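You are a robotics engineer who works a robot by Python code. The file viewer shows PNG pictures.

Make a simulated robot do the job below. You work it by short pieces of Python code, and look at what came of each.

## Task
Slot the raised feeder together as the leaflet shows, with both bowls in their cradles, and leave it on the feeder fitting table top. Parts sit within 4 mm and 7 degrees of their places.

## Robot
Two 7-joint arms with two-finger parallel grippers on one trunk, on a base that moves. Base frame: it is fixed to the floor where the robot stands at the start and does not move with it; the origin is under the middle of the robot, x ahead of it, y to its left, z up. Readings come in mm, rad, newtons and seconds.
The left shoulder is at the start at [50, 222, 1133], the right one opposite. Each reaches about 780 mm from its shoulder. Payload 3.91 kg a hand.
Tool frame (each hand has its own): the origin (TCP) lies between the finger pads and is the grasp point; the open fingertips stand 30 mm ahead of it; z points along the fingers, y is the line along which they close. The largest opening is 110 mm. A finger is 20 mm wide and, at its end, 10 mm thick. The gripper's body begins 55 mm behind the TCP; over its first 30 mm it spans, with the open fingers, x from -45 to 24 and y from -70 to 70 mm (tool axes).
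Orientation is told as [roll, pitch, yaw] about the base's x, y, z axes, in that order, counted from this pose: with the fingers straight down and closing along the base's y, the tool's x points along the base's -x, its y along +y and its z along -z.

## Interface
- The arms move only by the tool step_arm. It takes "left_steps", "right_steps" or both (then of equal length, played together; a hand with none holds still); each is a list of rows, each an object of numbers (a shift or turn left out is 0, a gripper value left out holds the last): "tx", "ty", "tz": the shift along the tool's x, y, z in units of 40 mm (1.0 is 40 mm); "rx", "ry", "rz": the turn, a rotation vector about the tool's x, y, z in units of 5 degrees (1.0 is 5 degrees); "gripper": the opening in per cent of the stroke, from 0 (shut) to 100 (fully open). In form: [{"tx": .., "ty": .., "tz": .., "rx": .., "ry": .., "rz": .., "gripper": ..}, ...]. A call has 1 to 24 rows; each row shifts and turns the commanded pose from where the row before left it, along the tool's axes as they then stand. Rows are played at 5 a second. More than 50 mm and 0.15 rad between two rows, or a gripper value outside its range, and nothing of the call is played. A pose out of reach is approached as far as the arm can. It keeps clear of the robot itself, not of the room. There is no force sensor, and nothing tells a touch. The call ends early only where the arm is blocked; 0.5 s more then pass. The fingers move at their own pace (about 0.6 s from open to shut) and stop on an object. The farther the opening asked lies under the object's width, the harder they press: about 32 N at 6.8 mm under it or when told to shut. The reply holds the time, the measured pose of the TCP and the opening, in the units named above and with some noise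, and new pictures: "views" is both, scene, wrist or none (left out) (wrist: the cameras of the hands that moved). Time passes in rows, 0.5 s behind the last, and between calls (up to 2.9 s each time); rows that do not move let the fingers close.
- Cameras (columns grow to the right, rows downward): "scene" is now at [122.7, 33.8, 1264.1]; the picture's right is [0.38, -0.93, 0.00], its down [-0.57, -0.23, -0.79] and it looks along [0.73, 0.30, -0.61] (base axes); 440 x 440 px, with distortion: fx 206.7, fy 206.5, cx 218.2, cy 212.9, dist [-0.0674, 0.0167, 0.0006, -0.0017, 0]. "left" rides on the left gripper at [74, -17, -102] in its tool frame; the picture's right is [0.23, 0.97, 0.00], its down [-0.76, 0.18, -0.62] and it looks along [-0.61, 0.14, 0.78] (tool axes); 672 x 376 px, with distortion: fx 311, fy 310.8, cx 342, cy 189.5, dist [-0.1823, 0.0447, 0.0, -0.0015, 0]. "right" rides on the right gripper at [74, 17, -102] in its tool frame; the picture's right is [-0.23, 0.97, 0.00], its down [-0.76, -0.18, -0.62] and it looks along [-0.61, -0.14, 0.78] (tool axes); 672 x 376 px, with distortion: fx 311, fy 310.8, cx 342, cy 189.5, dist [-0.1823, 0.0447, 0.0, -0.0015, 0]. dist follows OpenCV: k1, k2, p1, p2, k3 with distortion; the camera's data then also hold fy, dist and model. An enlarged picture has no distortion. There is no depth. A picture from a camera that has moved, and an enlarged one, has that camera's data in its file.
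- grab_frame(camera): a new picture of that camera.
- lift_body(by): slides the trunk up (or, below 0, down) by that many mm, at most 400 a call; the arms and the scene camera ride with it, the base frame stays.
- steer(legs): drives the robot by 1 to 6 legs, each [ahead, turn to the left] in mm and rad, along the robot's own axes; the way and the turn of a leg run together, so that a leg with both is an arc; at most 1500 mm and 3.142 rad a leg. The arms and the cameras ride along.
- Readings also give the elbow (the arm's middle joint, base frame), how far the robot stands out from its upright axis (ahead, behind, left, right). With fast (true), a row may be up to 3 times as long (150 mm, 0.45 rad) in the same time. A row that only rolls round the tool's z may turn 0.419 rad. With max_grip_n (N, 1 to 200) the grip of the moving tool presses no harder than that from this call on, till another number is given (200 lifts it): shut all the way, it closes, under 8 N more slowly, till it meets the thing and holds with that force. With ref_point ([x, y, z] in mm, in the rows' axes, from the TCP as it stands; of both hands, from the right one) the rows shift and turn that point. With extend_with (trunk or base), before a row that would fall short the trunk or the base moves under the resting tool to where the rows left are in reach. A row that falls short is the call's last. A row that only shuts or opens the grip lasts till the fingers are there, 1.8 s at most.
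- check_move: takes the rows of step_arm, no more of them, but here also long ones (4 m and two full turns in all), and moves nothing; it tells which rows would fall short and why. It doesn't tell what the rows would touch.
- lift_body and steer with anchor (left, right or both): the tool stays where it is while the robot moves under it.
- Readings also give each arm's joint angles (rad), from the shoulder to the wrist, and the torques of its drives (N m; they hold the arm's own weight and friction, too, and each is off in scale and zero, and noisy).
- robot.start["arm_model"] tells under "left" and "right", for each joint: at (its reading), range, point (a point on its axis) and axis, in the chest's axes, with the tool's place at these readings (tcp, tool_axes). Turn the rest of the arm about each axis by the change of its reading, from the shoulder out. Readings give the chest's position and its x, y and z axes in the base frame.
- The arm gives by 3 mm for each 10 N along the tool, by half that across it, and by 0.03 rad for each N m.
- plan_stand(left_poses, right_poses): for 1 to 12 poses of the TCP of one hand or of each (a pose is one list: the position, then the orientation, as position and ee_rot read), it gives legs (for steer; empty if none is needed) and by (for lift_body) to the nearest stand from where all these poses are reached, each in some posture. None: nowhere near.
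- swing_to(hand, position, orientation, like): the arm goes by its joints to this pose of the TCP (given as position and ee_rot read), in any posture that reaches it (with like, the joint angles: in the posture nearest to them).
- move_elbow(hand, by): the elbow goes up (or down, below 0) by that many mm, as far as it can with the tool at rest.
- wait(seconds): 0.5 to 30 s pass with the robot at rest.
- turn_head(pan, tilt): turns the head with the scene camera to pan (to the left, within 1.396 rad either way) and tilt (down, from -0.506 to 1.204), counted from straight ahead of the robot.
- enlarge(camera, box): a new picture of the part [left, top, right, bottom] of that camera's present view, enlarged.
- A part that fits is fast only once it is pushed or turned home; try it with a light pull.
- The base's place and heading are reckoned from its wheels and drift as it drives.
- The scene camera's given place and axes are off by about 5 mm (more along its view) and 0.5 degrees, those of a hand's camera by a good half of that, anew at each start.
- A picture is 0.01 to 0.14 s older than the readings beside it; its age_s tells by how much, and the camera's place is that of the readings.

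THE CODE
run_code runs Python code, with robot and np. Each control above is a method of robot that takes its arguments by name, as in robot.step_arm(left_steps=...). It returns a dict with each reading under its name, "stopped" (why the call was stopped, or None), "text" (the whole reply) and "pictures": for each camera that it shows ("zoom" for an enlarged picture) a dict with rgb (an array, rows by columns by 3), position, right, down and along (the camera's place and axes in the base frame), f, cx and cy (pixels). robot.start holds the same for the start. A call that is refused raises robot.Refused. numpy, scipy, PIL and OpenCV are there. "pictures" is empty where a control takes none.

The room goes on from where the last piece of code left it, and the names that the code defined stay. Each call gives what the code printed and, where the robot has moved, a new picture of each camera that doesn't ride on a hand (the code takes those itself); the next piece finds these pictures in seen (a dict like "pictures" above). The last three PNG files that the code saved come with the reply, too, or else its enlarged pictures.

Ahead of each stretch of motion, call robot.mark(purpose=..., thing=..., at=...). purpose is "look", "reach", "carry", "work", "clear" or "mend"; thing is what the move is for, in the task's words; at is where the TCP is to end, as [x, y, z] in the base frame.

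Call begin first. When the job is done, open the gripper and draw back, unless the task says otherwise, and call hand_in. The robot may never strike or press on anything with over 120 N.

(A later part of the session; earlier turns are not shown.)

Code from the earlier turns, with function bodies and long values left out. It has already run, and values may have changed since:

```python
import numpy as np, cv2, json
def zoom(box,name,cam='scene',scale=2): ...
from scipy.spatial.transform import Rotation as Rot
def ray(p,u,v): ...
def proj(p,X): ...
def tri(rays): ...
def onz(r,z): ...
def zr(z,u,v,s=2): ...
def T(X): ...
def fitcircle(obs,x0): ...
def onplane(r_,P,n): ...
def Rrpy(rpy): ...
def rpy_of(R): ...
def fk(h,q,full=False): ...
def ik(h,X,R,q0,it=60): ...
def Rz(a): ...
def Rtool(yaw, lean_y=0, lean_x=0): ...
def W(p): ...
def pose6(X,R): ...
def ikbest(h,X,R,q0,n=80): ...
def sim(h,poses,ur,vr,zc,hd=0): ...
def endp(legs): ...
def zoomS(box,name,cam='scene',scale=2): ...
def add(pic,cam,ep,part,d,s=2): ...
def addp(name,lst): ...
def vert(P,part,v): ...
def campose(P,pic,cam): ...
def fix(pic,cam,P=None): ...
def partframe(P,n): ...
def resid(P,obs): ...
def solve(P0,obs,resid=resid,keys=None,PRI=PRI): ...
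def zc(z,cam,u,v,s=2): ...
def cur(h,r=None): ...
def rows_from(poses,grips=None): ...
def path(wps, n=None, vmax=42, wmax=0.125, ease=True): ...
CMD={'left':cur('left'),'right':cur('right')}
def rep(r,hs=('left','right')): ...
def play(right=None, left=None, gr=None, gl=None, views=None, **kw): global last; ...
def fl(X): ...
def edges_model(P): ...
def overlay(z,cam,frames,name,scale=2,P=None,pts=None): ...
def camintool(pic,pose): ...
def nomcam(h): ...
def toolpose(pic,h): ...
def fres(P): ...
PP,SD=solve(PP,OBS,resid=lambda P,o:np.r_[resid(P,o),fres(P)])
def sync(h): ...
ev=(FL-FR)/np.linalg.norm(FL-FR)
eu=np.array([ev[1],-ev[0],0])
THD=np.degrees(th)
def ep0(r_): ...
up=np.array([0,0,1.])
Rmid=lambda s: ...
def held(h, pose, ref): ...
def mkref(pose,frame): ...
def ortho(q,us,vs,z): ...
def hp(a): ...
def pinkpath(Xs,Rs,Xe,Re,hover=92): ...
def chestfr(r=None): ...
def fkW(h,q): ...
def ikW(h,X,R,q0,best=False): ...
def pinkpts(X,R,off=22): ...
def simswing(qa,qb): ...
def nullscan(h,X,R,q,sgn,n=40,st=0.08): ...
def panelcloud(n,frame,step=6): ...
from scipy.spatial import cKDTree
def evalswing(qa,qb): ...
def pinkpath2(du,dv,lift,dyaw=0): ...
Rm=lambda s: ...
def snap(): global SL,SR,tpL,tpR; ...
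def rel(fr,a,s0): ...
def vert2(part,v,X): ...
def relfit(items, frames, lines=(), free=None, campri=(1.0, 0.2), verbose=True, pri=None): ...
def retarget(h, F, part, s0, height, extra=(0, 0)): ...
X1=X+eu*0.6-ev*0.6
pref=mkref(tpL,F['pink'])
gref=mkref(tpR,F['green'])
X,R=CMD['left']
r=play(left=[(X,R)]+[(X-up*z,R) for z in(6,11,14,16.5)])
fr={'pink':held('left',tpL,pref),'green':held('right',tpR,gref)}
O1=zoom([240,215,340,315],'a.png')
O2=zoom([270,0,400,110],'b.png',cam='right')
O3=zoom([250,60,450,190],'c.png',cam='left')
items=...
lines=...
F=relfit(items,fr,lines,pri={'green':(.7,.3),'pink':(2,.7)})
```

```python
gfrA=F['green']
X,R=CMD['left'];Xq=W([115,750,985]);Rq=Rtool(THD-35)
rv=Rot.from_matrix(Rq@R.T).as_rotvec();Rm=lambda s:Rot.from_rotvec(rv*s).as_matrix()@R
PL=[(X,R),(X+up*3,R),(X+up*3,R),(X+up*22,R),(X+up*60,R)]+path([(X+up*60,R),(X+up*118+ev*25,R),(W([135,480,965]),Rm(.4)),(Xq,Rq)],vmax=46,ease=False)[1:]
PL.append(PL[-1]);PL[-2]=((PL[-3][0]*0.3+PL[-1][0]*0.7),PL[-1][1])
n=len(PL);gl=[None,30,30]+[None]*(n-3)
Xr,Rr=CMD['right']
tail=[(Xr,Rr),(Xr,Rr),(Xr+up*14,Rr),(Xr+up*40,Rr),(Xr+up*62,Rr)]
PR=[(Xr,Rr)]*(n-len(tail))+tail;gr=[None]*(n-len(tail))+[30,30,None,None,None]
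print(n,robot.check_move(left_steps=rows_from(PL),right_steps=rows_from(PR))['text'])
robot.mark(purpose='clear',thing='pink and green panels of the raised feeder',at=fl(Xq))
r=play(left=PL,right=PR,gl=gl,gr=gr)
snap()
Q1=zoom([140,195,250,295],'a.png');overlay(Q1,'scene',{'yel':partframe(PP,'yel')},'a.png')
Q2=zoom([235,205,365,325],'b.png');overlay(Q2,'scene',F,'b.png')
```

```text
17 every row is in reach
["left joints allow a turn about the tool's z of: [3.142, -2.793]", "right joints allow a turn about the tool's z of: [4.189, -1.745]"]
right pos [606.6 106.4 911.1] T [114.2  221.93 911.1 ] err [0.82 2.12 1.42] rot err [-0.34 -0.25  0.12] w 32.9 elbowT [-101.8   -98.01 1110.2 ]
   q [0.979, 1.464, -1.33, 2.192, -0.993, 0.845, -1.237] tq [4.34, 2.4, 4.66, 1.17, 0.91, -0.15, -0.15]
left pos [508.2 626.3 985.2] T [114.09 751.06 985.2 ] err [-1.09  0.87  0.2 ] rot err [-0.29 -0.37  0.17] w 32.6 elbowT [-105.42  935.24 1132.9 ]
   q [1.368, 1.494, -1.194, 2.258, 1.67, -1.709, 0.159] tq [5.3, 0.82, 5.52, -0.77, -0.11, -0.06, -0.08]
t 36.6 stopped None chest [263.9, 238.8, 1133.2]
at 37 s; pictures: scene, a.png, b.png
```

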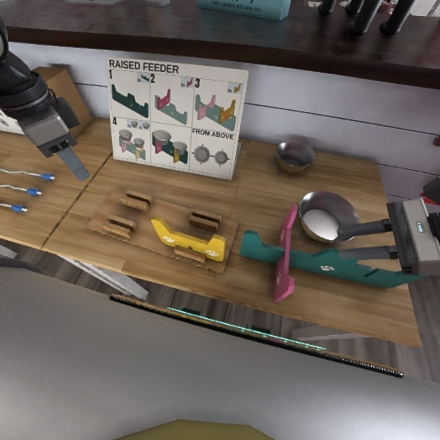

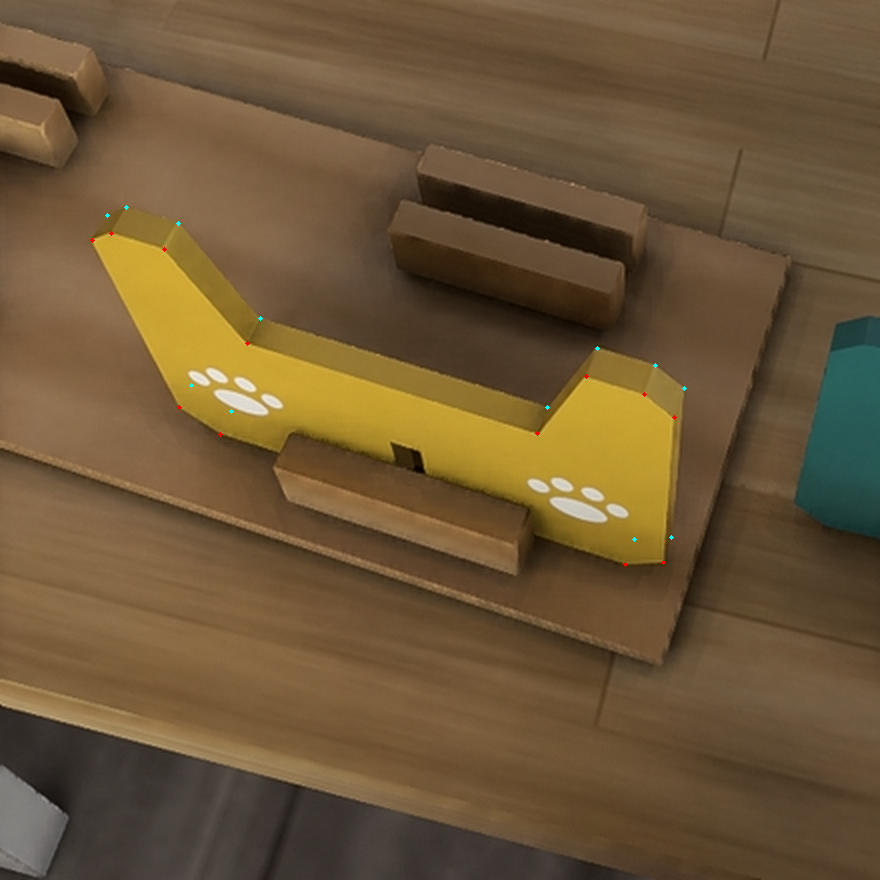

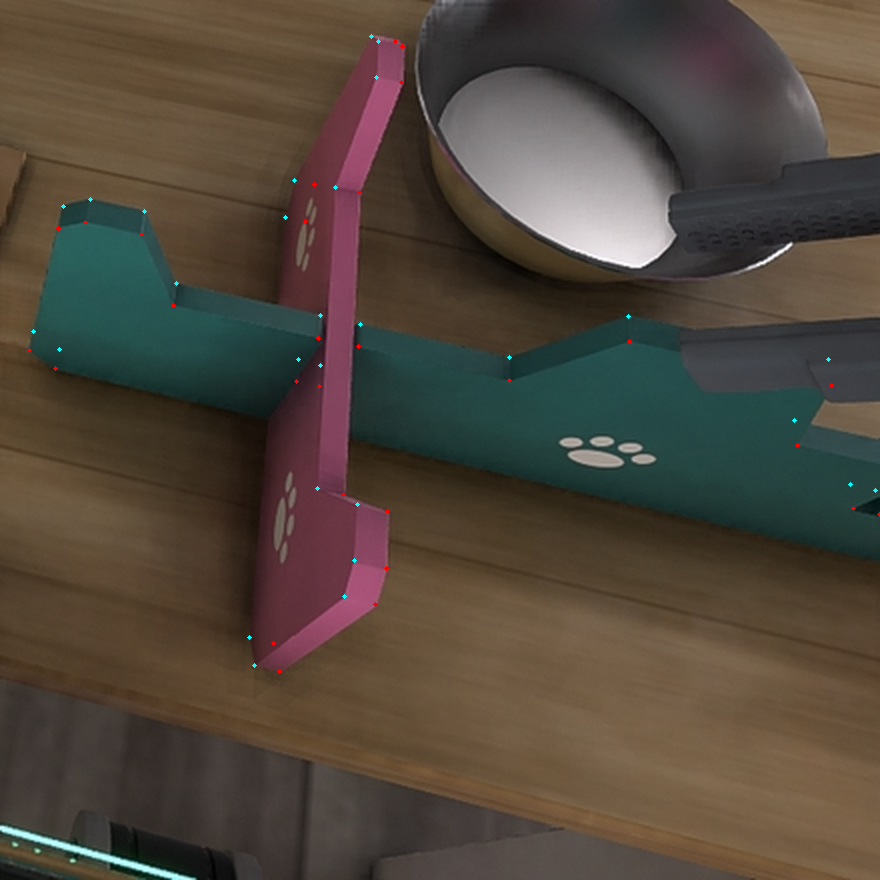

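```python
CMD['right']=((tpR[0]+cur('right')[0])/2,Rot.from_matrix([tpR[1],cur('right')[1],CMD['right'][1]]).mean().as_matrix())
yC=partframe(PP,'yel')[0];yR=Rz(np.radians(PP['yel_a']))
Ry=Rtool(PP['yel_a']-90);Xy=yC+yR@np.array([0,-22,79.7-1.5]);print(Xy,T(Xy))
X,R=CMD['right'];rv=Rot.from_matrix(Ry@R.T).as_rotvec();Rm=lambda s:Rot.from_rotvec(rv*s).as_matrix()@R
P3=path([(X,R),(W([106,320,935]),Rm(.4)),(W([94,440,930]),Rm(.85)),(Xy+up*82-ev*6,Ry)],vmax=42,ease=False)+[(Xy+up*z,Ry) for z in(52,24,7,0)]
print(len(P3),robot.check_move(right_steps=rows_from(P3))['text'])
robot.mark(purpose='reach',thing='yellow cross panel of the raised feeder',at=fl(Xy))
r=play(right=P3)
snap()
overlay(SR,'right',{'yel':partframe(PP,'yel')},'r.png')
Q1=zoom([140,195,250,295],'a.png');overlay(Q1,'scene',{'yel':partframe(PP,'yel')},'a.png')
yref=mkref(tpR,partframe(PP,'yel'));print(yref[0])
```

```text
[525.08 389.5  824.13] [ 86.68 515.25 824.13]
13 every row is in reach
["right joints allow a turn about the tool's z of: [2.967, -3.316]"]
right pos [524.1 387.8 825. ] T [ 85.41 513.76 825.  ] err [-0.98 -1.7   0.87] rot err [ 0.01 -0.06  0.08] w 32.9 elbowT [ 137.25  231.92 1054.3 ]
   q [1.318, -0.061, -1.752, 1.719, -1.848, 1.449, 0.328] tq [7.74, -1.91, 5.71, 0.88, -0.05, -0.03, -0.09]
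t 39.4 stopped None chest [263.4, 240.7, 1132.6]
[24.58 -0.42 79.2 ]
at 39 s; pictures: scene, r.png, a.png
```

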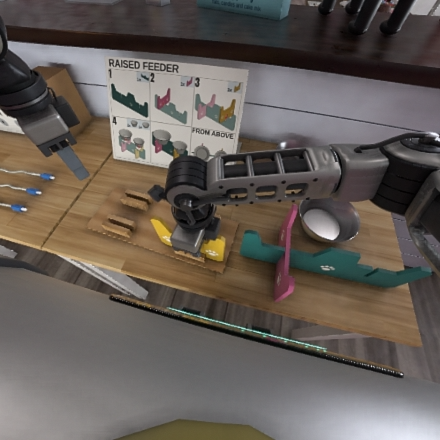

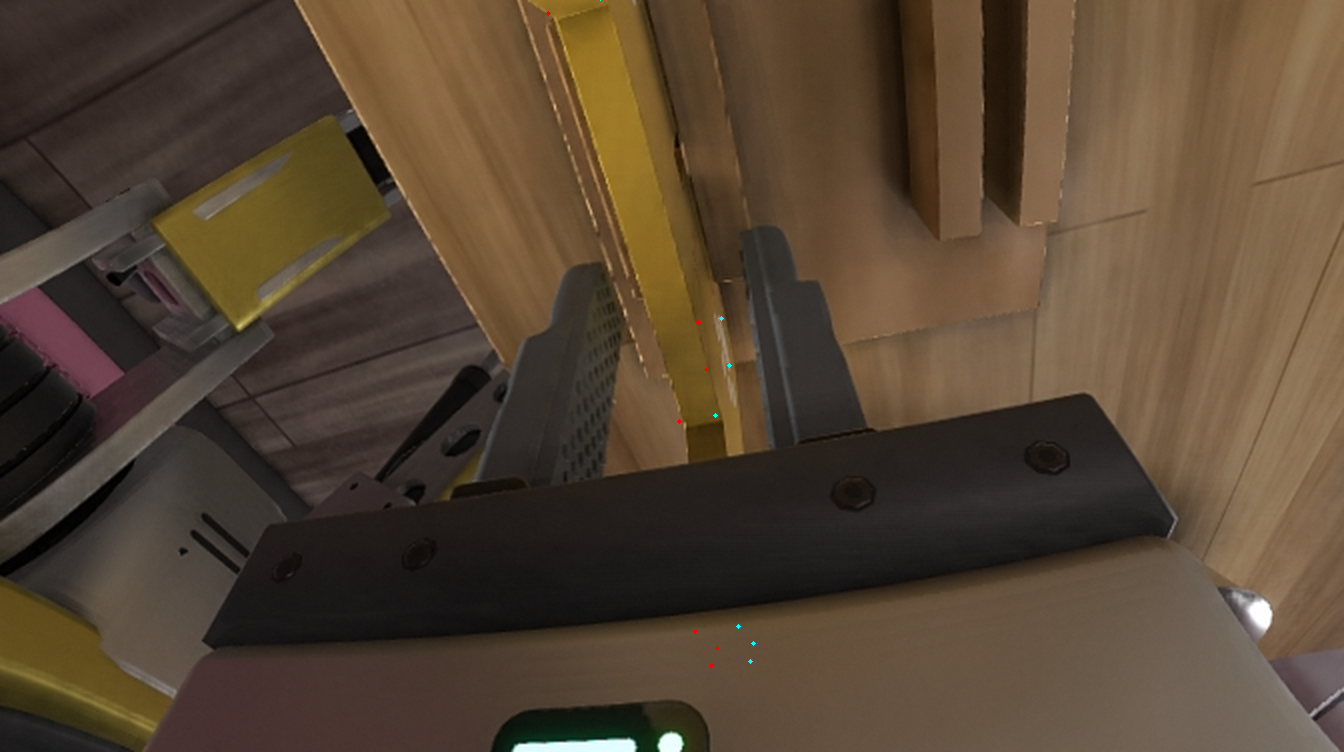

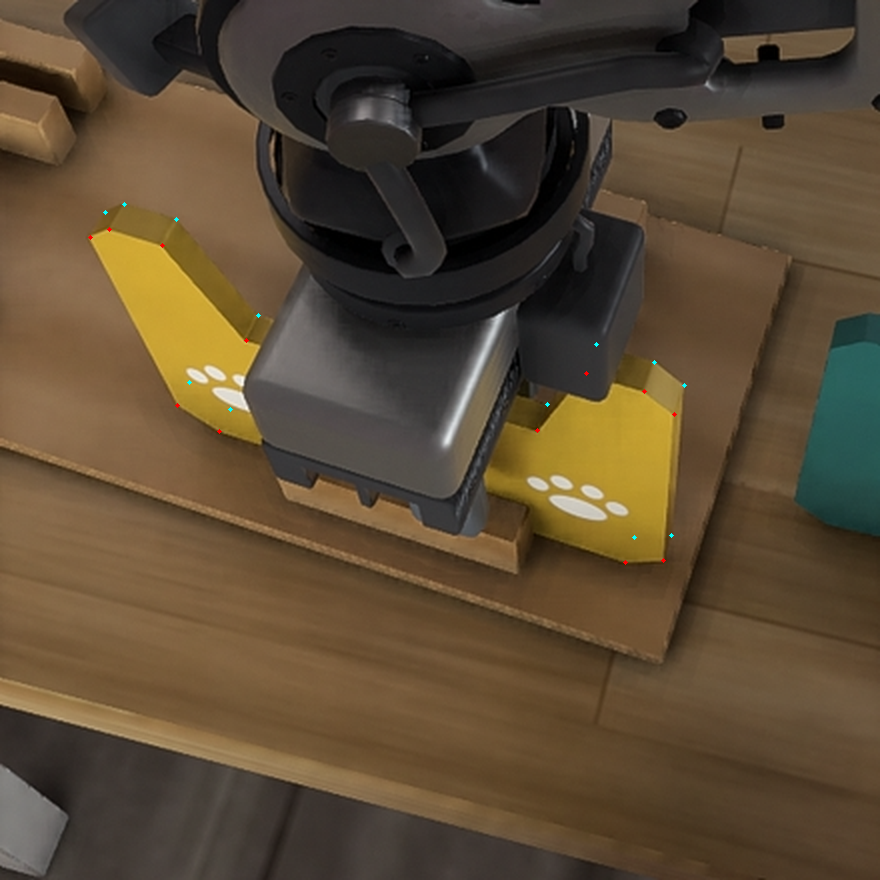

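```python
X,R=CMD['right'];X2=X+eu*0.8
r=play(right=[(X,R),(X2,R),(X2,R)],gr=[None,None,0])
snap();yref=mkref(tpR,partframe(PP,'yel'));print(yref[0])
Q3=zoom([320,225,440,320],'b.png');overlay(Q3,'scene',F,'b2.png')
Q4=zoom([300,0,380,230],'c.png',cam='right')
```

```text
["right joints allow a turn about the tool's z of: [2.967, -3.316]"]
right pos [524.5 388.1 825. ] T [ 85.85 513.98 825.  ] err [-1.37 -1.55  0.87] rot err [ 0.12 -0.04  0.08] w 8.4 elbowT [ 137.25  231.92 1054.3 ]
   q [1.318, -0.063, -1.752, 1.719, -1.848, 1.449, 0.328] tq [8.09, -1.71, 5.29, 1.27, 0.25, 0.02, -0.15]
t 40.1 stopped None chest [263.5, 240.8, 1132.6]
[24.2  -0.91 79.25]
at 40 s; pictures: scene, b.png, b2.png, c.png
```

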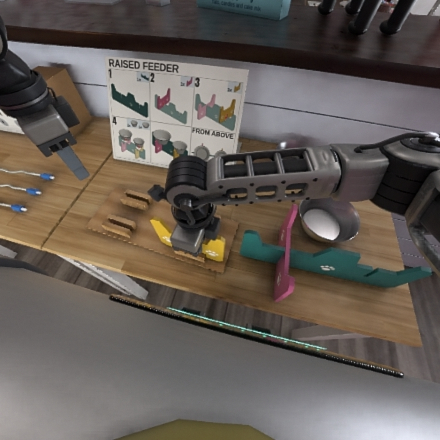

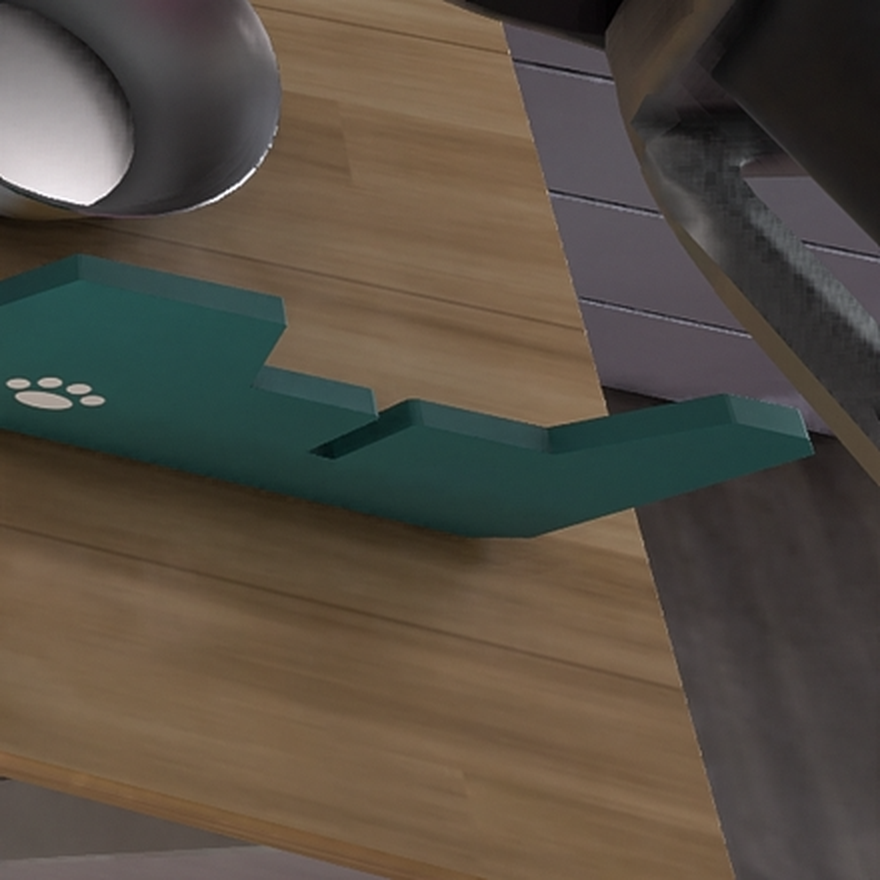

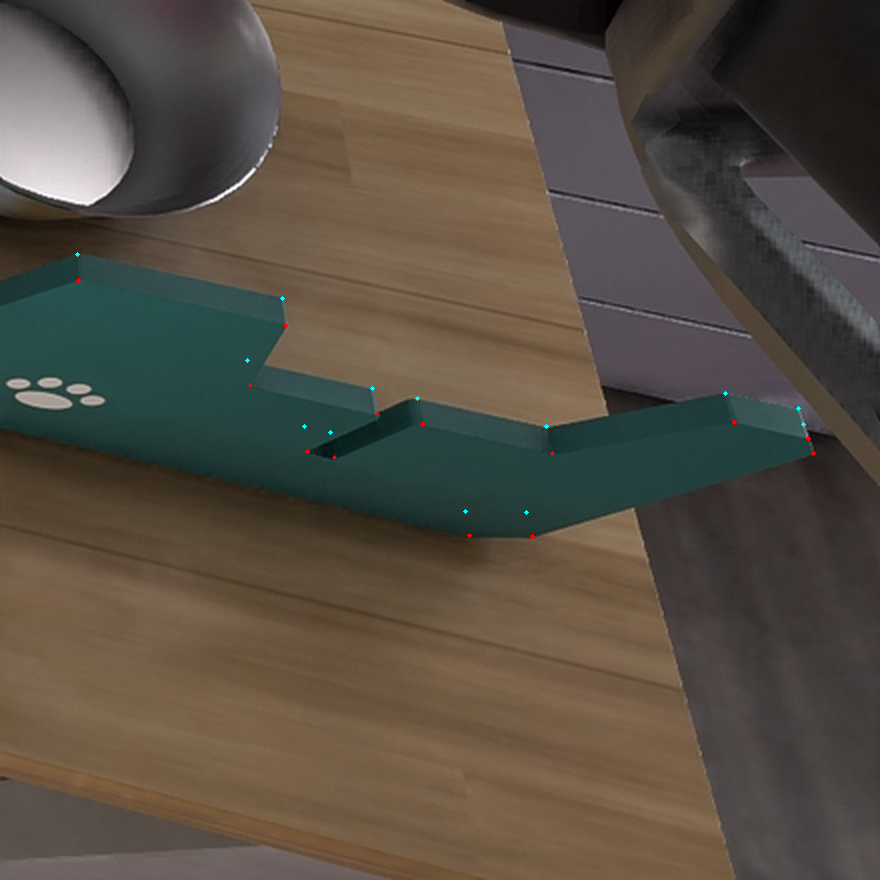

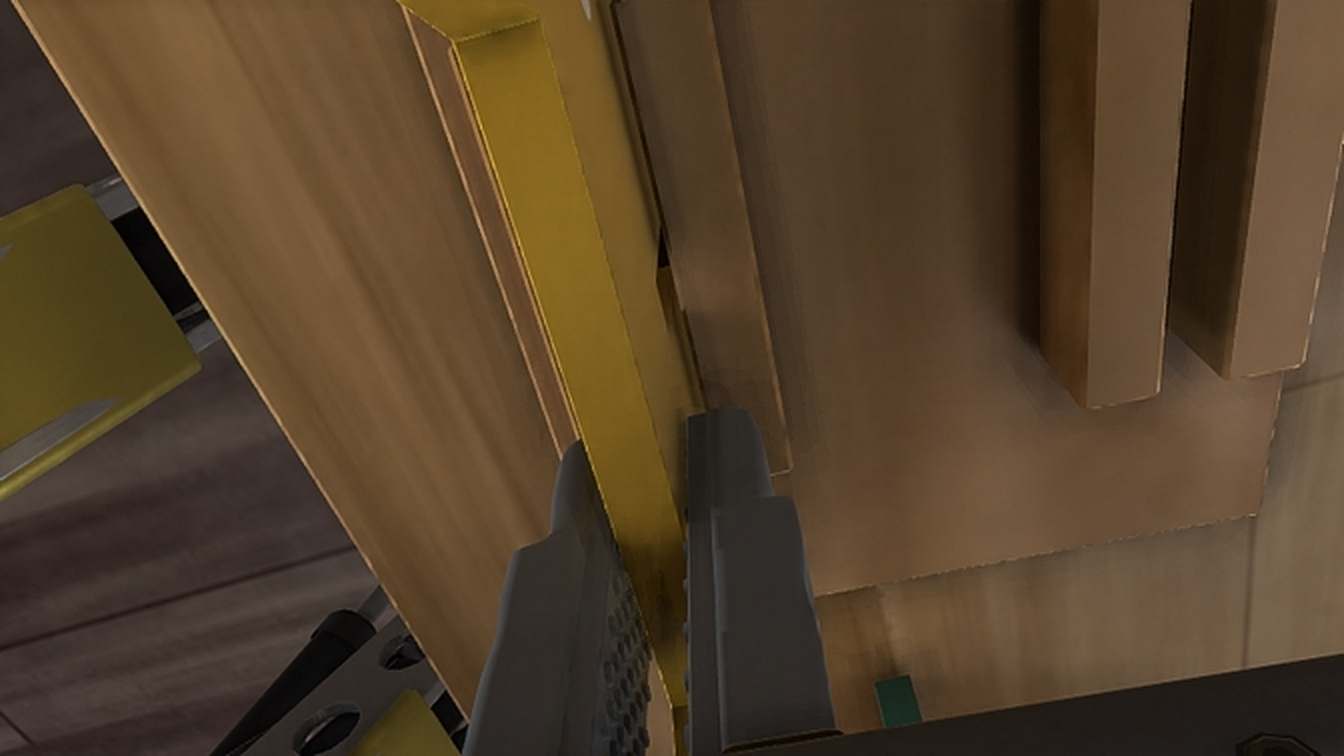

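```python
gfr=F['green'];pfr=F['pink']
ga=np.degrees(np.arctan2(gfr[1][1,0],gfr[1][0,0]))
yref=(np.array([23.8,0,79.2]),np.array([[0,1.,0],[1,0,0],[0,0,-1]]))
slotY=gfr[0]+gfr[1]@np.array([0,PP['gY'],0]);print(T(slotY),ga)
RyP=Rtool(ga);XyP=slotY+Rz(np.radians(ga))@np.array([23.8,0,0]);XyP[2]=740+79.2
X,R=CMD['right'];rv=Rot.from_matrix(RyP@R.T).as_rotvec();Rm=lambda s:Rot.from_rotvec(rv*s).as_matrix()@R
P4=[(X,R),(X+up*10,R),(X+up*34,R)]+path([(X+up*34,R),(X+up*120-ev*4,Rm(.06)),(W([100,460,978]),Rm(.3)),(W([124,290,980]),Rm(.75)),(W([136,160,970]),RyP),(XyP+up*94,RyP)],vmax=42,wmax=.135)[1:]
obst=cKDTree(np.vstack([panelcloud('pink',pfr),panelcloud('green',gfr)]))
fine=[(a[0]*(1-s)+b[0]*s,b[1]) for a,b in zip(P4[:-1],P4[1:]) for s in(.5,1)]
print(len(P4),[round(obst.query(panelcloud('yel',held('right',p,yref)))[0].min()) for p in fine])
t=robot.check_move(right_steps=rows_from(P4+[(XyP,RyP)]))['text'];print(t)
```

```text
[112.68 130.92 741.43] 10.603741439026152
20 [47, 47, 47, 47, 46, 46, 44, 43, 42, 46, 44, 44, 40, 37, 35, 35, 36, 35, 35, 35, 36, 39, 46, 49, 48, 46, 36, 38, 36, 34, 32, 30, 32, 41, 43, 36, 25, 15]
every row is in reach
at 40 s; pictures: scene
```

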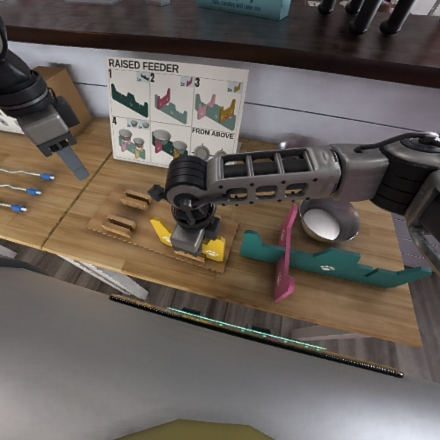

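```python
robot.mark(purpose='carry',thing='yellow cross panel of the raised feeder',at=fl(XyP))
r=play(right=P4)
snap();fr={'yel':held('right',tpR,yref),'green':gfr};print(rel(fr,'yel',PP['gY']))
U1=zoom([335,225,440,335],'a.png')
U2=zoom([220,0,450,130],'b.png',cam='right')
U3=zoom([110,0,560,220],'c.png',cam='right')
```

```text
["right joints allow a turn about the tool's z of: [5.236, -0.698]"]
right pos [645.3  19.6 910. ] T [136.1  129.45 910.  ] err [-0.11 -1.47 -3.2 ] rot err [ 0.04  0.12 -0.18] w 8.4 elbowT [ -51.83  -91.58 1108.4 ]
   q [1.272, 1.307, -1.36, 2.234, -1.679, 1.555, -2.218] tq [6.11, 1.06, 5.22, 0.65, 0.21, 0.17, -0.04]
t 44.5 stopped None chest [263.4, 240.8, 1132.6]
(array([ 2.27, -1.18, 91.59]), array([ 0.2 ,  0.14, -0.18]))
at 44 s; pictures: scene, a.png, b.png, c.png
```

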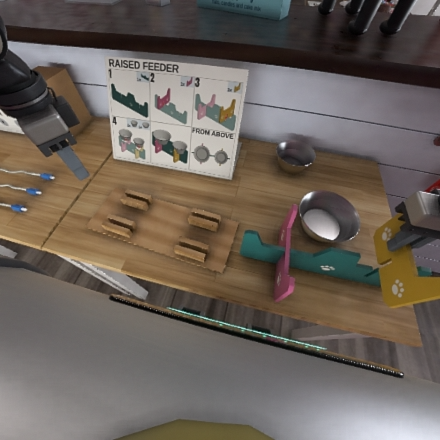

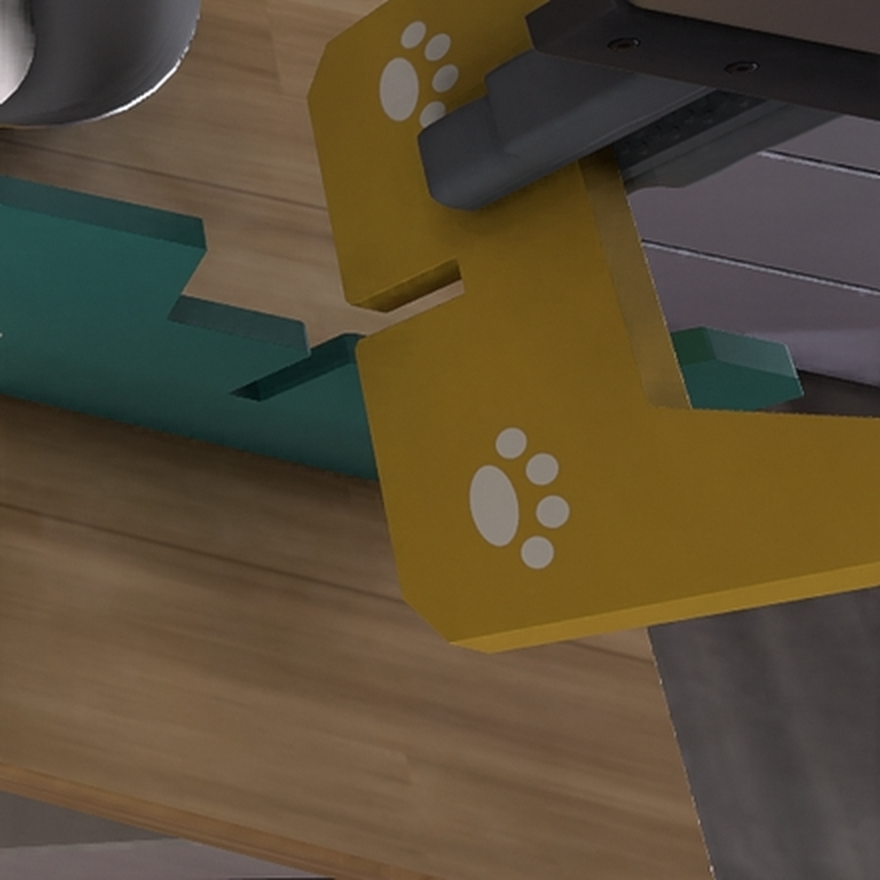

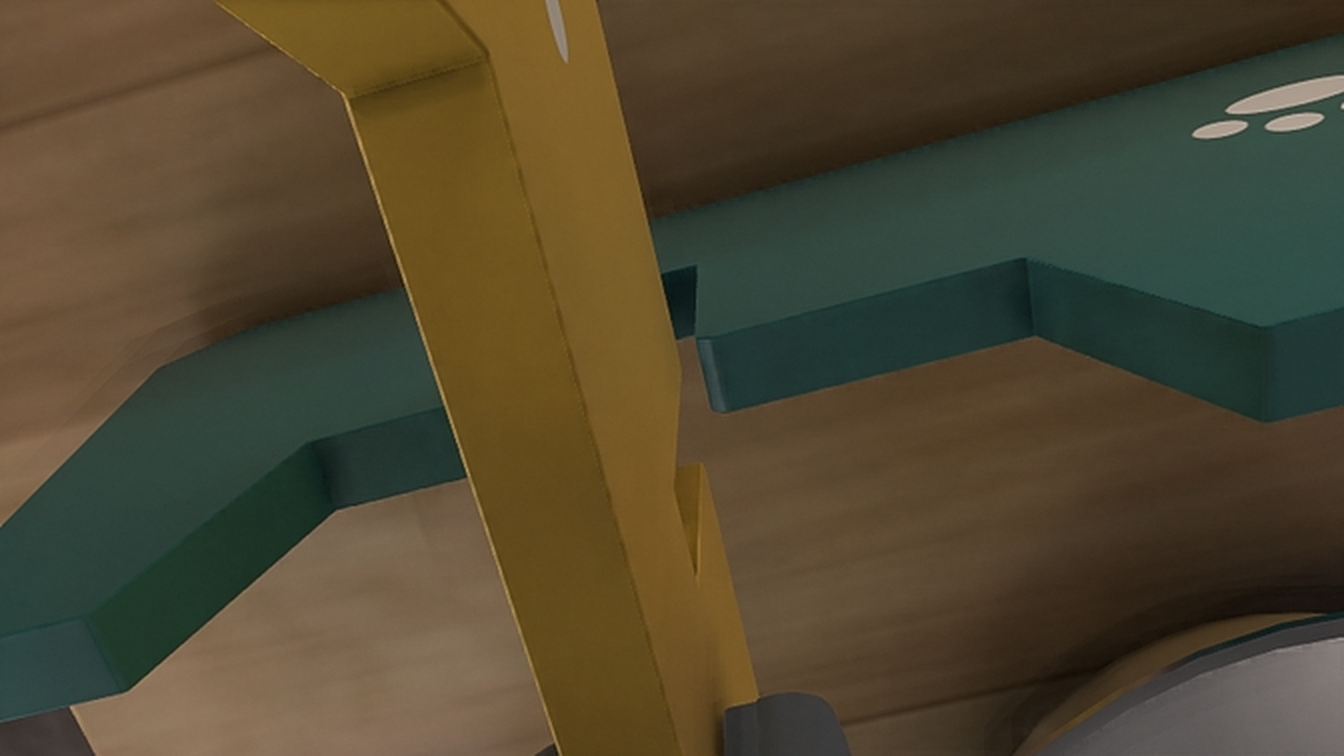

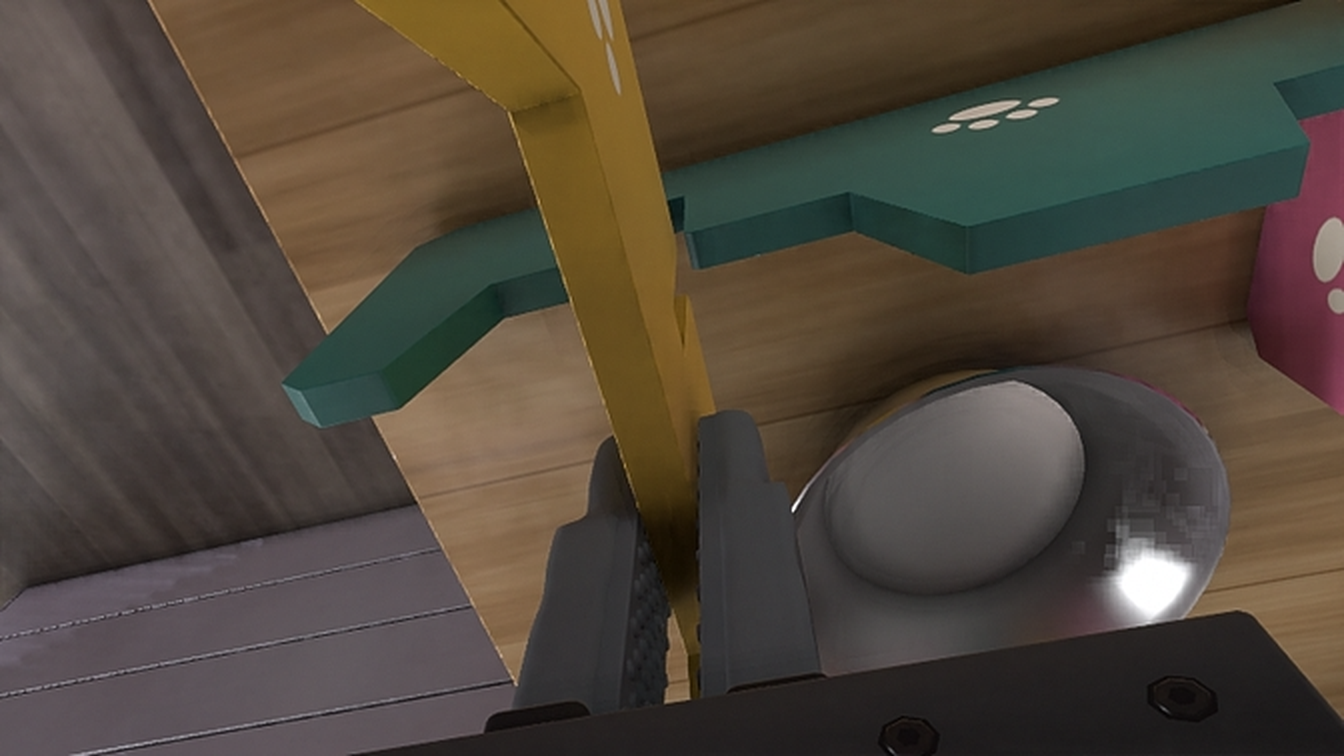

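```python
items=[(U1,'scene','yel',{'Lcr':[(691,409),(649,405)],'Lbu':[(490,653),(449,641)],'Lbo':[None,(402,594)],'Lpaw':[None,(494,505)],'Rpaw':[None,(398,89)],'Rsl':[None,(458,259)],'Lsl':[None,(465,293)],'Rmb':[None,(346,299)],'Lmb':[None,(356,349)],'Rbo':[None,(307,97)],'Rbu':[None,(326,44)]}),
(U1,'scene','green',{'HRt':[(207,250),(203,218)],'HRb':[(168,319)],'YcL':[(308,351),(304,321)],'YbL':[(231,394)],'YbR':[(260,401)],'Rti':[(715,359),(703,326)],'Rto':[(798,377),(786,343)],'Rch':[(804,394)]}),
(U2,'right','yel',{'Lcr':[(345,97),(489,55)],'Rmt':[None,(702,463)],'Rsl':[None,(697,577)]}),
(U2,'right','green',{'YcL':[(711,338),(725,413)],'YbL':[(697,265)],'HRb':[(1027,258),(1036,336)],'HRt':[(1266,327),(1268,423)],'Rcr':[(310,442),(336,509)],'Rti':[(86,615),(127,692)],'Rbu':[(160,367)]}),
(U3,'right','green',{'HLt':[(1309,141),(1299,195)],'HLb':[(1275,83)],'Rch':[(282,385)],'Rto':[(299,391),(323,428)],'paw':[(984,111)]})]
lines=[(U2,'right','yel','Lcr','Rcr',-1,[(560,756)]),(U2,'right','yel','Lcr','Rcr',1,[(680,756)]),(U2,'right','yel','Lbo','Rbo',1,[(597,0),(680,365),(758,698)])]
F2=relfit(items,fr,lines,pri={'green':(1,.2),'yel':(1.5,.4)});print(rel(F2,'yel',PP['gY']))
```

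```text
parts {'yel': array([-0.55,  0.1 ,  0.71,  0.14, -0.09, -0.01]), 'green': array([ 1.21, -0.  ,  0.04, -0.02,  0.32,  0.12])} cams {'right': array([-1.28,  0.03, -0.02, -0.02,  0.12, -0.09]), 'scene': array([ 0.29, -0.07, -0.33,  0.04, -0.17,  0.08])} {'sw': 4.29, 'mw': 6.99, 'mh': 3.65} rms 0.77
   ('right', 'yel', 'Rsl', 1, array([-0.38,  3.05]))
(array([-0.12, -0.7 , 92.32]), array([ 0.28, -0.3 , -0.31]))
at 44 s; pictures: none, as the robot has not moved
```

```python
yref=mkref(tpR,F2['yel']);gfr=F2['green']
X,R=CMD['right'];Xn=X+ev*0.6-up*11;Rn=Rz(np.radians(0.25))@R
robot.mark(purpose='work',thing='yellow cross panel into the right slot of the green panel',at=fl(XyP))
r=play(right=[(X,R),(Xn+up*4,Rn),(Xn,Rn)])
snap();fr={'yel':held('right',tpR,yref),'green':gfr};print(rel(fr,'yel',PP['gY']))
V1=zoom([345,240,425,325],'a.png')
V2=zoom([220,0,450,130],'b.png',cam='right')
```

```text
["right joints allow a turn about the tool's z of: [5.236, -0.698]"]
right pos [644.8  19.8 900.4] T [135.64 129.74 900.4 ] err [-0.5  -1.86 -1.8 ] rot err [ 0.12 -0.03  0.03] w 8.4 elbowT [ -53.07  -86.26 1103.1 ]
   q [1.248, 1.304, -1.375, 2.236, -1.709, 1.531, -2.22] tq [5.39, 0.93, 4.95, 0.29, -0.01, 0.0, -0.14]
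t 45.3 stopped None chest [263.5, 240.8, 1132.6]
(array([-2.33,  0.23, 80.72]), array([ 0.25, -0.41,  0.19]))
at 45 s; pictures: scene, a.png, b.png
```

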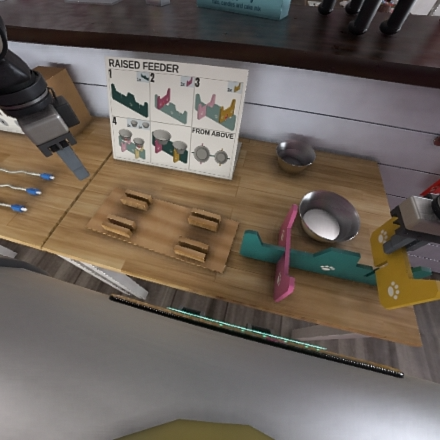

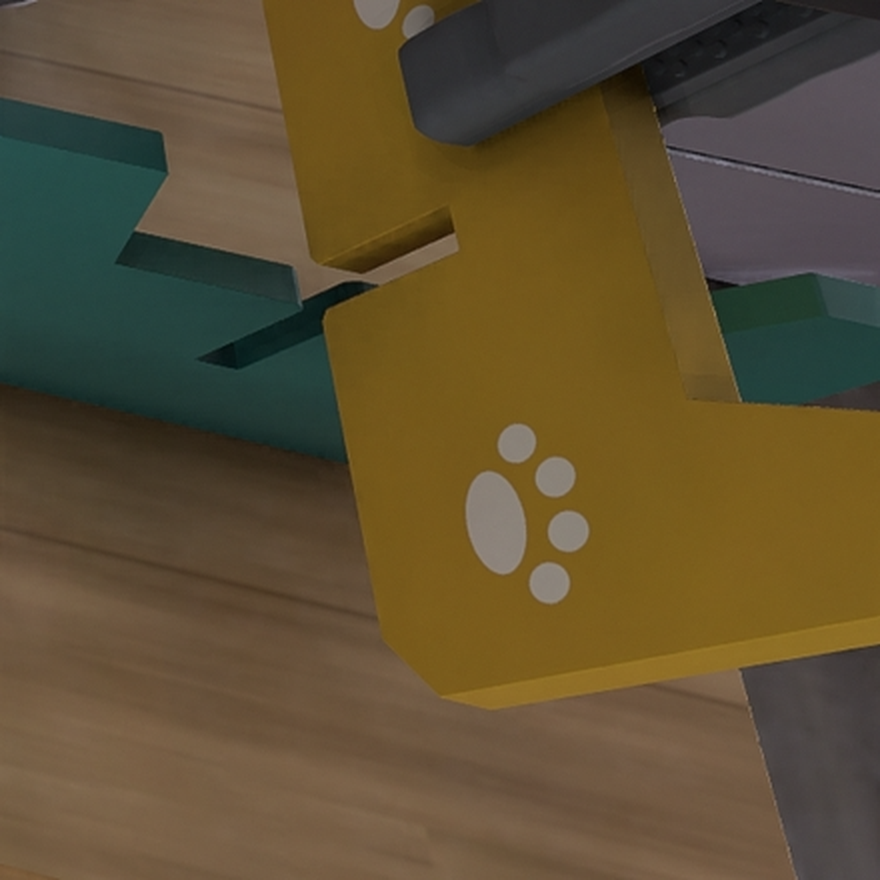

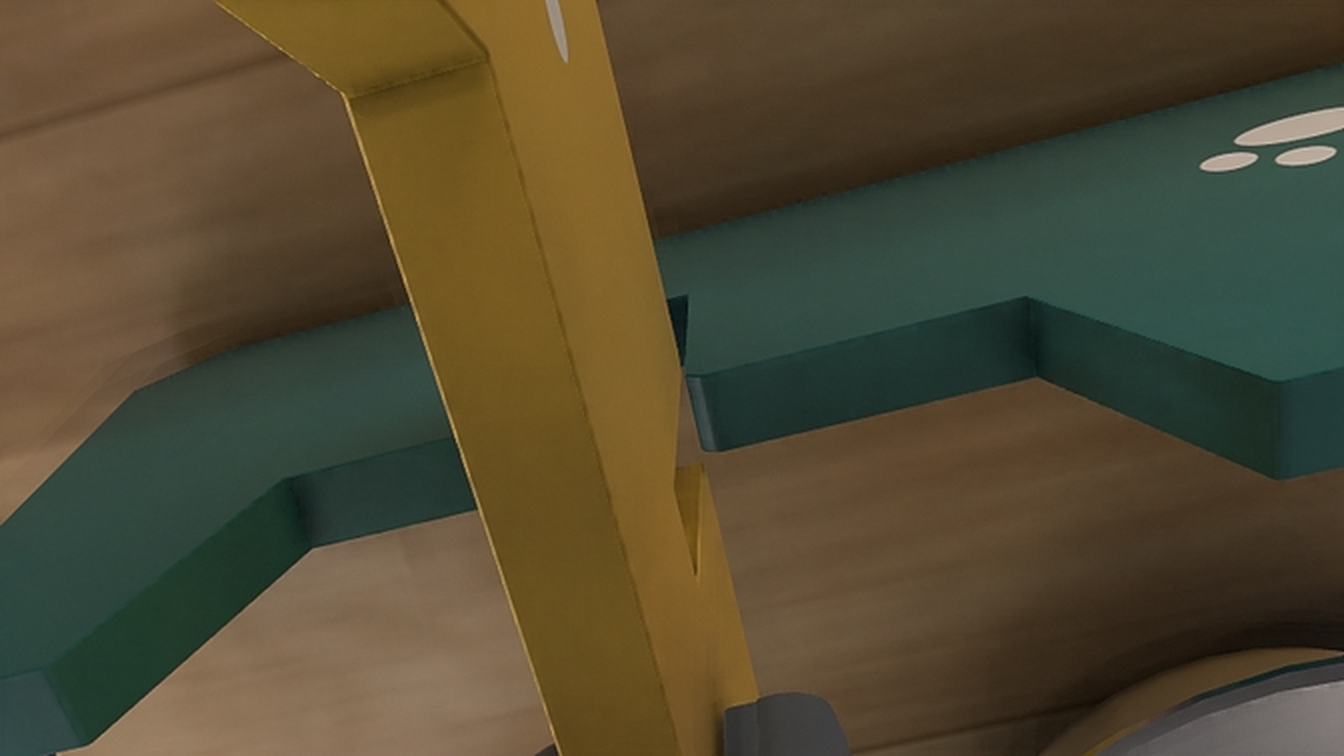

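```python
items=[(V1,'scene','yel',{'Lcr':[(741,403),(689,398)],'Lbu':[(493,709),(441,696)],'Lbo':[None,(382,637)],'Lpaw':[None,(495,523)],'Rsl':[None,(451,207)],'Lsl':[None,(459,250)],'Rmb':[None,(311,258)],'Lmb':[None,(323,320)]}),
(V1,'scene','green',{'HRt':[(167,173),(163,132)],'HRb':[(116,263)],'YcL':[(298,302),(293,265)],'YbL':[(197,359)],'YbR':[(237,369)],'Rti':[(828,314),(813,272)]}),
(V2,'right','yel',{'Lcr':[(345,97),(489,55)],'Rmt':[None,(702,463)],'Rsl':[None,(697,577)]}),
(V2,'right','green',{'YcL':[(703,376),(719,452)],'YbL':[(688,295)],'HRb':[(1028,296),(1037,377)],'HRt':[(1279,381),(1280,481)],'Rcr':[(285,478),(313,548)],'Rti':[(41,668),(85,750)],'Rbu':[(136,391)]})]
lines=[(V2,'right','yel','Lcr','Rcr',-1,[(560,756)]),(V2,'right','yel','Lcr','Rcr',1,[(680,756)]),(V2,'right','yel','Lbo','Rbo',1,[(597,0),(680,365),(758,698)])]
F2=relfit(items,fr,lines,pri={'green':(1,.2),'yel':(2,.3)});print(rel(F2,'yel',PP['gY']))
```

```text
parts {'yel': array([ 0.34,  0.42,  2.09, -0.19,  0.1 , -0.11]), 'green': array([-0.37,  0.01, -0.  ,  0.25, -0.05,  0.11])} cams {'right': array([-0.77,  0.7 ,  0.65, -0.1 ,  0.04, -0.12]), 'scene': array([ 1.14, -0.84, -1.27,  0.01, -0.08,  0.09])} {'sw': 4.22, 'mw': 6.78, 'mh': 3.75} rms 0.87
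   ('right', 'yel', 'Rsl', 1, array([-0.13,  3.95]))
(array([-1.6 ,  0.84, 83.17]), array([-0.15, -0.17, -0.03]))
at 45 s; pictures: none, as the robot has not moved
```

```python
yref=mkref(tpR,F2['yel']);gfr=F2['green']
X,R=CMD['right'];X1=X+eu*1.4-ev*0.7
r=play(right=[(X,R)]+[(X1-up*z,R) for z in(1.5,6,13)])
snap();fr={'yel':held('right',tpR,yref),'green':gfr};print(rel(fr,'yel',PP['gY']))
V3=zoom([345,240,425,325],'a.png')
V4=zoom([220,0,450,130],'b.png',cam='right')
```

```text
["right joints allow a turn about the tool's z of: [5.236, -0.698]"]
right pos [646.1  20.3 886.3] T [137.01 129.99 886.3 ] err [-0.71 -0.94 -2.9 ] rot err [ 0.07 -0.05  0.15] w 8.4 elbowT [ -50.93  -84.63 1103.2 ]
   q [1.253, 1.297, -1.431, 2.22, -1.74, 1.489, -2.225] tq [5.6, 1.54, 5.01, 0.44, 0.1, 0.04, -0.04]
t 46.3 stopped None chest [263.6, 240.2, 1133.2]
(array([ 0.41,  1.28, 70.54]), array([-0.04, -0.17,  0.15]))
at 46 s; pictures: scene, a.png, b.png
```

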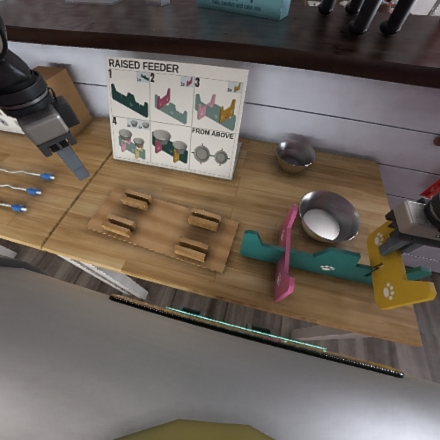

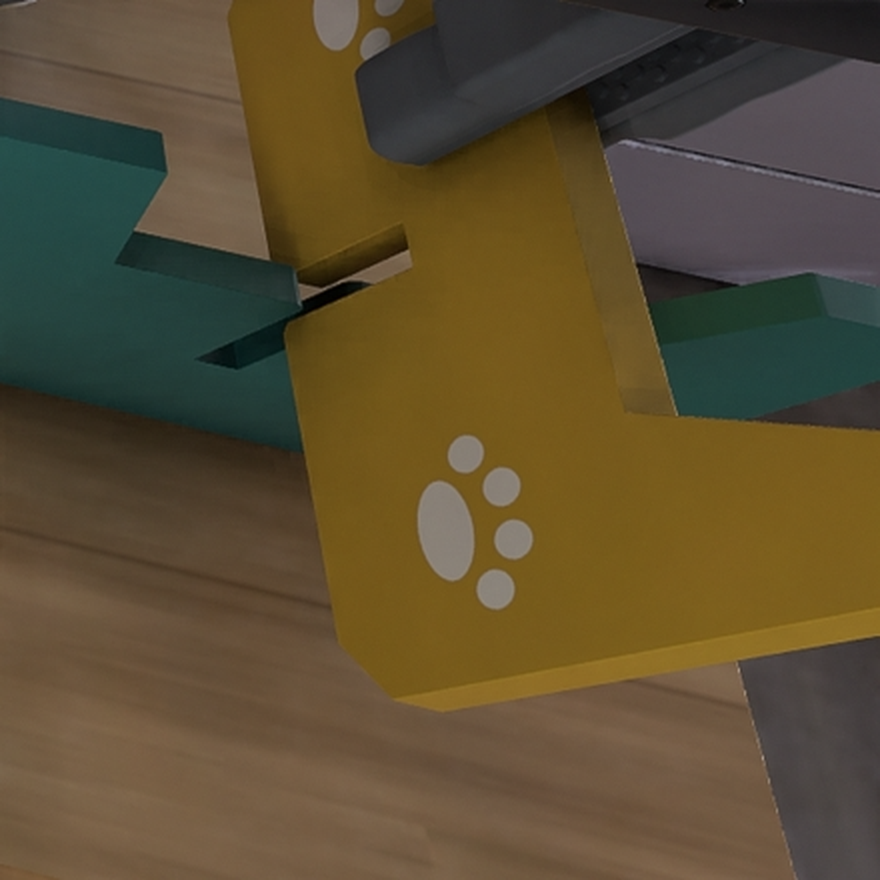

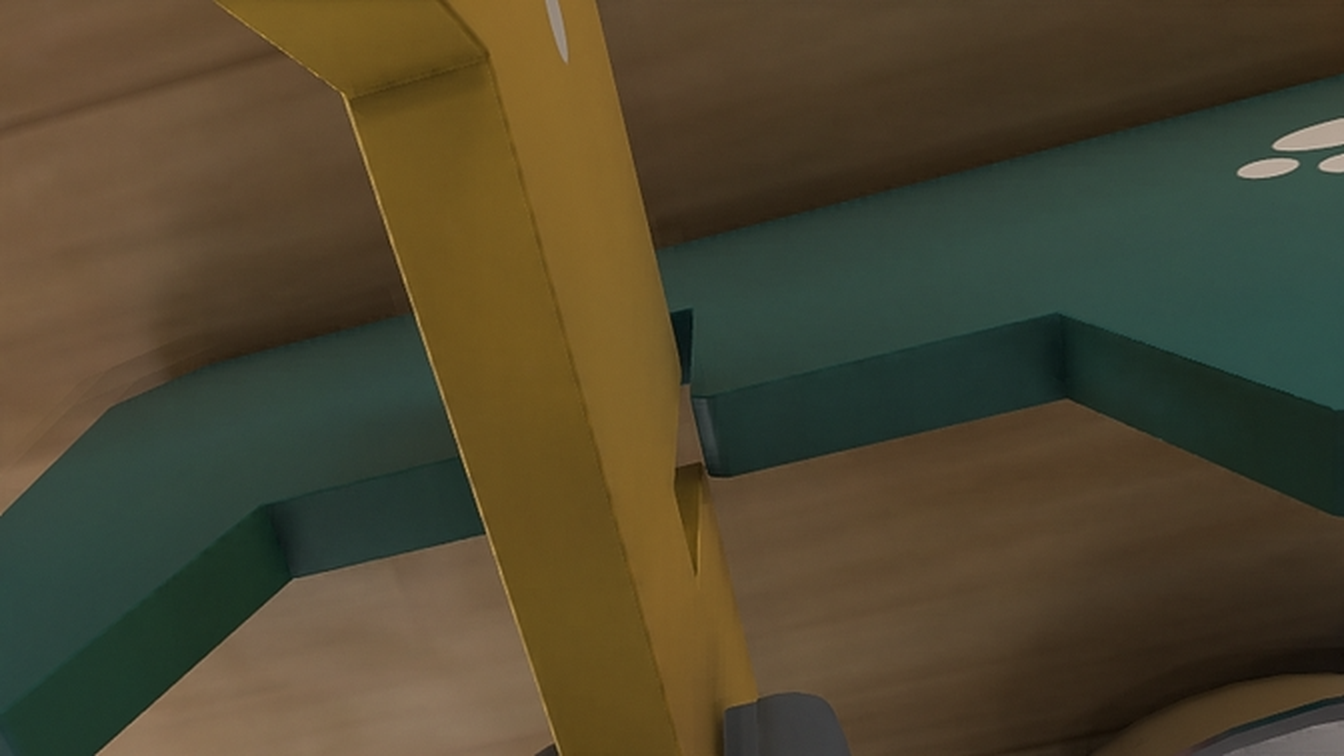

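```python
items=[(V3,'scene','yel',{'Lcr':[(678,416),(625,411)],'Lbu':[(445,712),(395,699)],'Lbo':[None,(338,641)],'Lpaw':[None,(445,531)],'Rsl':[None,(404,224)],'Lsl':[None,(412,266)],'Lmb':[None,(284,334)]}),
(V3,'scene','green',{'HRt':[(167,173),(162,132)],'HRb':[(116,263)],'YcL':[(298,303),(292,266)],'YbL':[(196,359)],'YbR':[(237,369)],'Rti':[(828,314),(813,272)]}),
(V4,'right','yel',{'Lcr':[(345,97),(489,55)],'Rmt':[None,(702,463)]}),
(V4,'right','green',{'YcL':[(709,397),(725,477)],'YbL':[(693,308)],'HRb':[(1059,313),(1069,399)],'Rcr':[(264,506),(294,578)],'Rbu':[(110,408)]})]
lines=[(V4,'right','yel','Lcr','Rcr',-1,[(560,756)]),(V4,'right','yel','Lcr','Rcr',1,[(680,756)]),(V4,'right','yel','Lbo','Rbo',1,[(597,0),(680,365),(758,698)])]
F2=relfit(items,fr,lines,pri={'green':(1,.2),'yel':(2,.3)});d,a=rel(F2,'yel',PP['gY']);print(d,a)
yref=mkref(tpR,F2['yel']);gfr=F2['green']
assert abs(d[0])<1.5 and abs(d[1])<1.5
X,R=CMD['right'];X1=X-eu*d[0]*.8-ev*d[1]*.8
r=play(right=[(X,R)]+[(X1-up*(d[2]-h),R) for h in(60,48,42,37,30)])
snap();fr={'yel':held('right',tpR,yref),'green':gfr};print(rel(fr,'yel',PP['gY']))
V3=zoom([345,240,425,325],'a.png')
V4=zoom([220,0,450,130],'b.png',cam='right')
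```

```text
parts {'yel': array([-0.04, -0.87, -0.28, -0.11, -0.05, -0.06]), 'green': array([-0.09,  0.89,  0.85,  0.01, -0.  ,  0.05])} cams {'right': array([-0.71,  0.18,  0.28, -0.2 ,  0.14, -0.18]), 'scene': array([ 0.83, -0.85, -1.14,  0.1 , -0.1 ,  0.15])} {'sw': 4.53, 'mw': 6.89, 'mh': 2.46} rms 0.68
[ 0.05 -0.45 69.42] [-0.16 -0.2   0.05]
["right joints allow a turn about the tool's z of: [5.236, -0.698]"]
right pos [646.8  19.4 849.9] T [137.53 128.98 849.9 ] err [ 0.1  -2.18  0.12] rot err [0.1  0.08 0.03] w 8.4 elbowT [ -47.96  -83.46 1094.7 ]
   q [1.171, 1.272, -1.478, 2.176, -1.831, 1.4, -2.225] tq [5.62, 1.32, 4.84, 0.75, -0.22, 0.18, -0.13]
t 47.6 stopped None chest [263.4, 240.3, 1133.1]
(array([ 2.39, -0.4 , 31.43]), array([-0.03, -0.14, -0.05]))
at 48 s; pictures: scene, a.png, b.png
```

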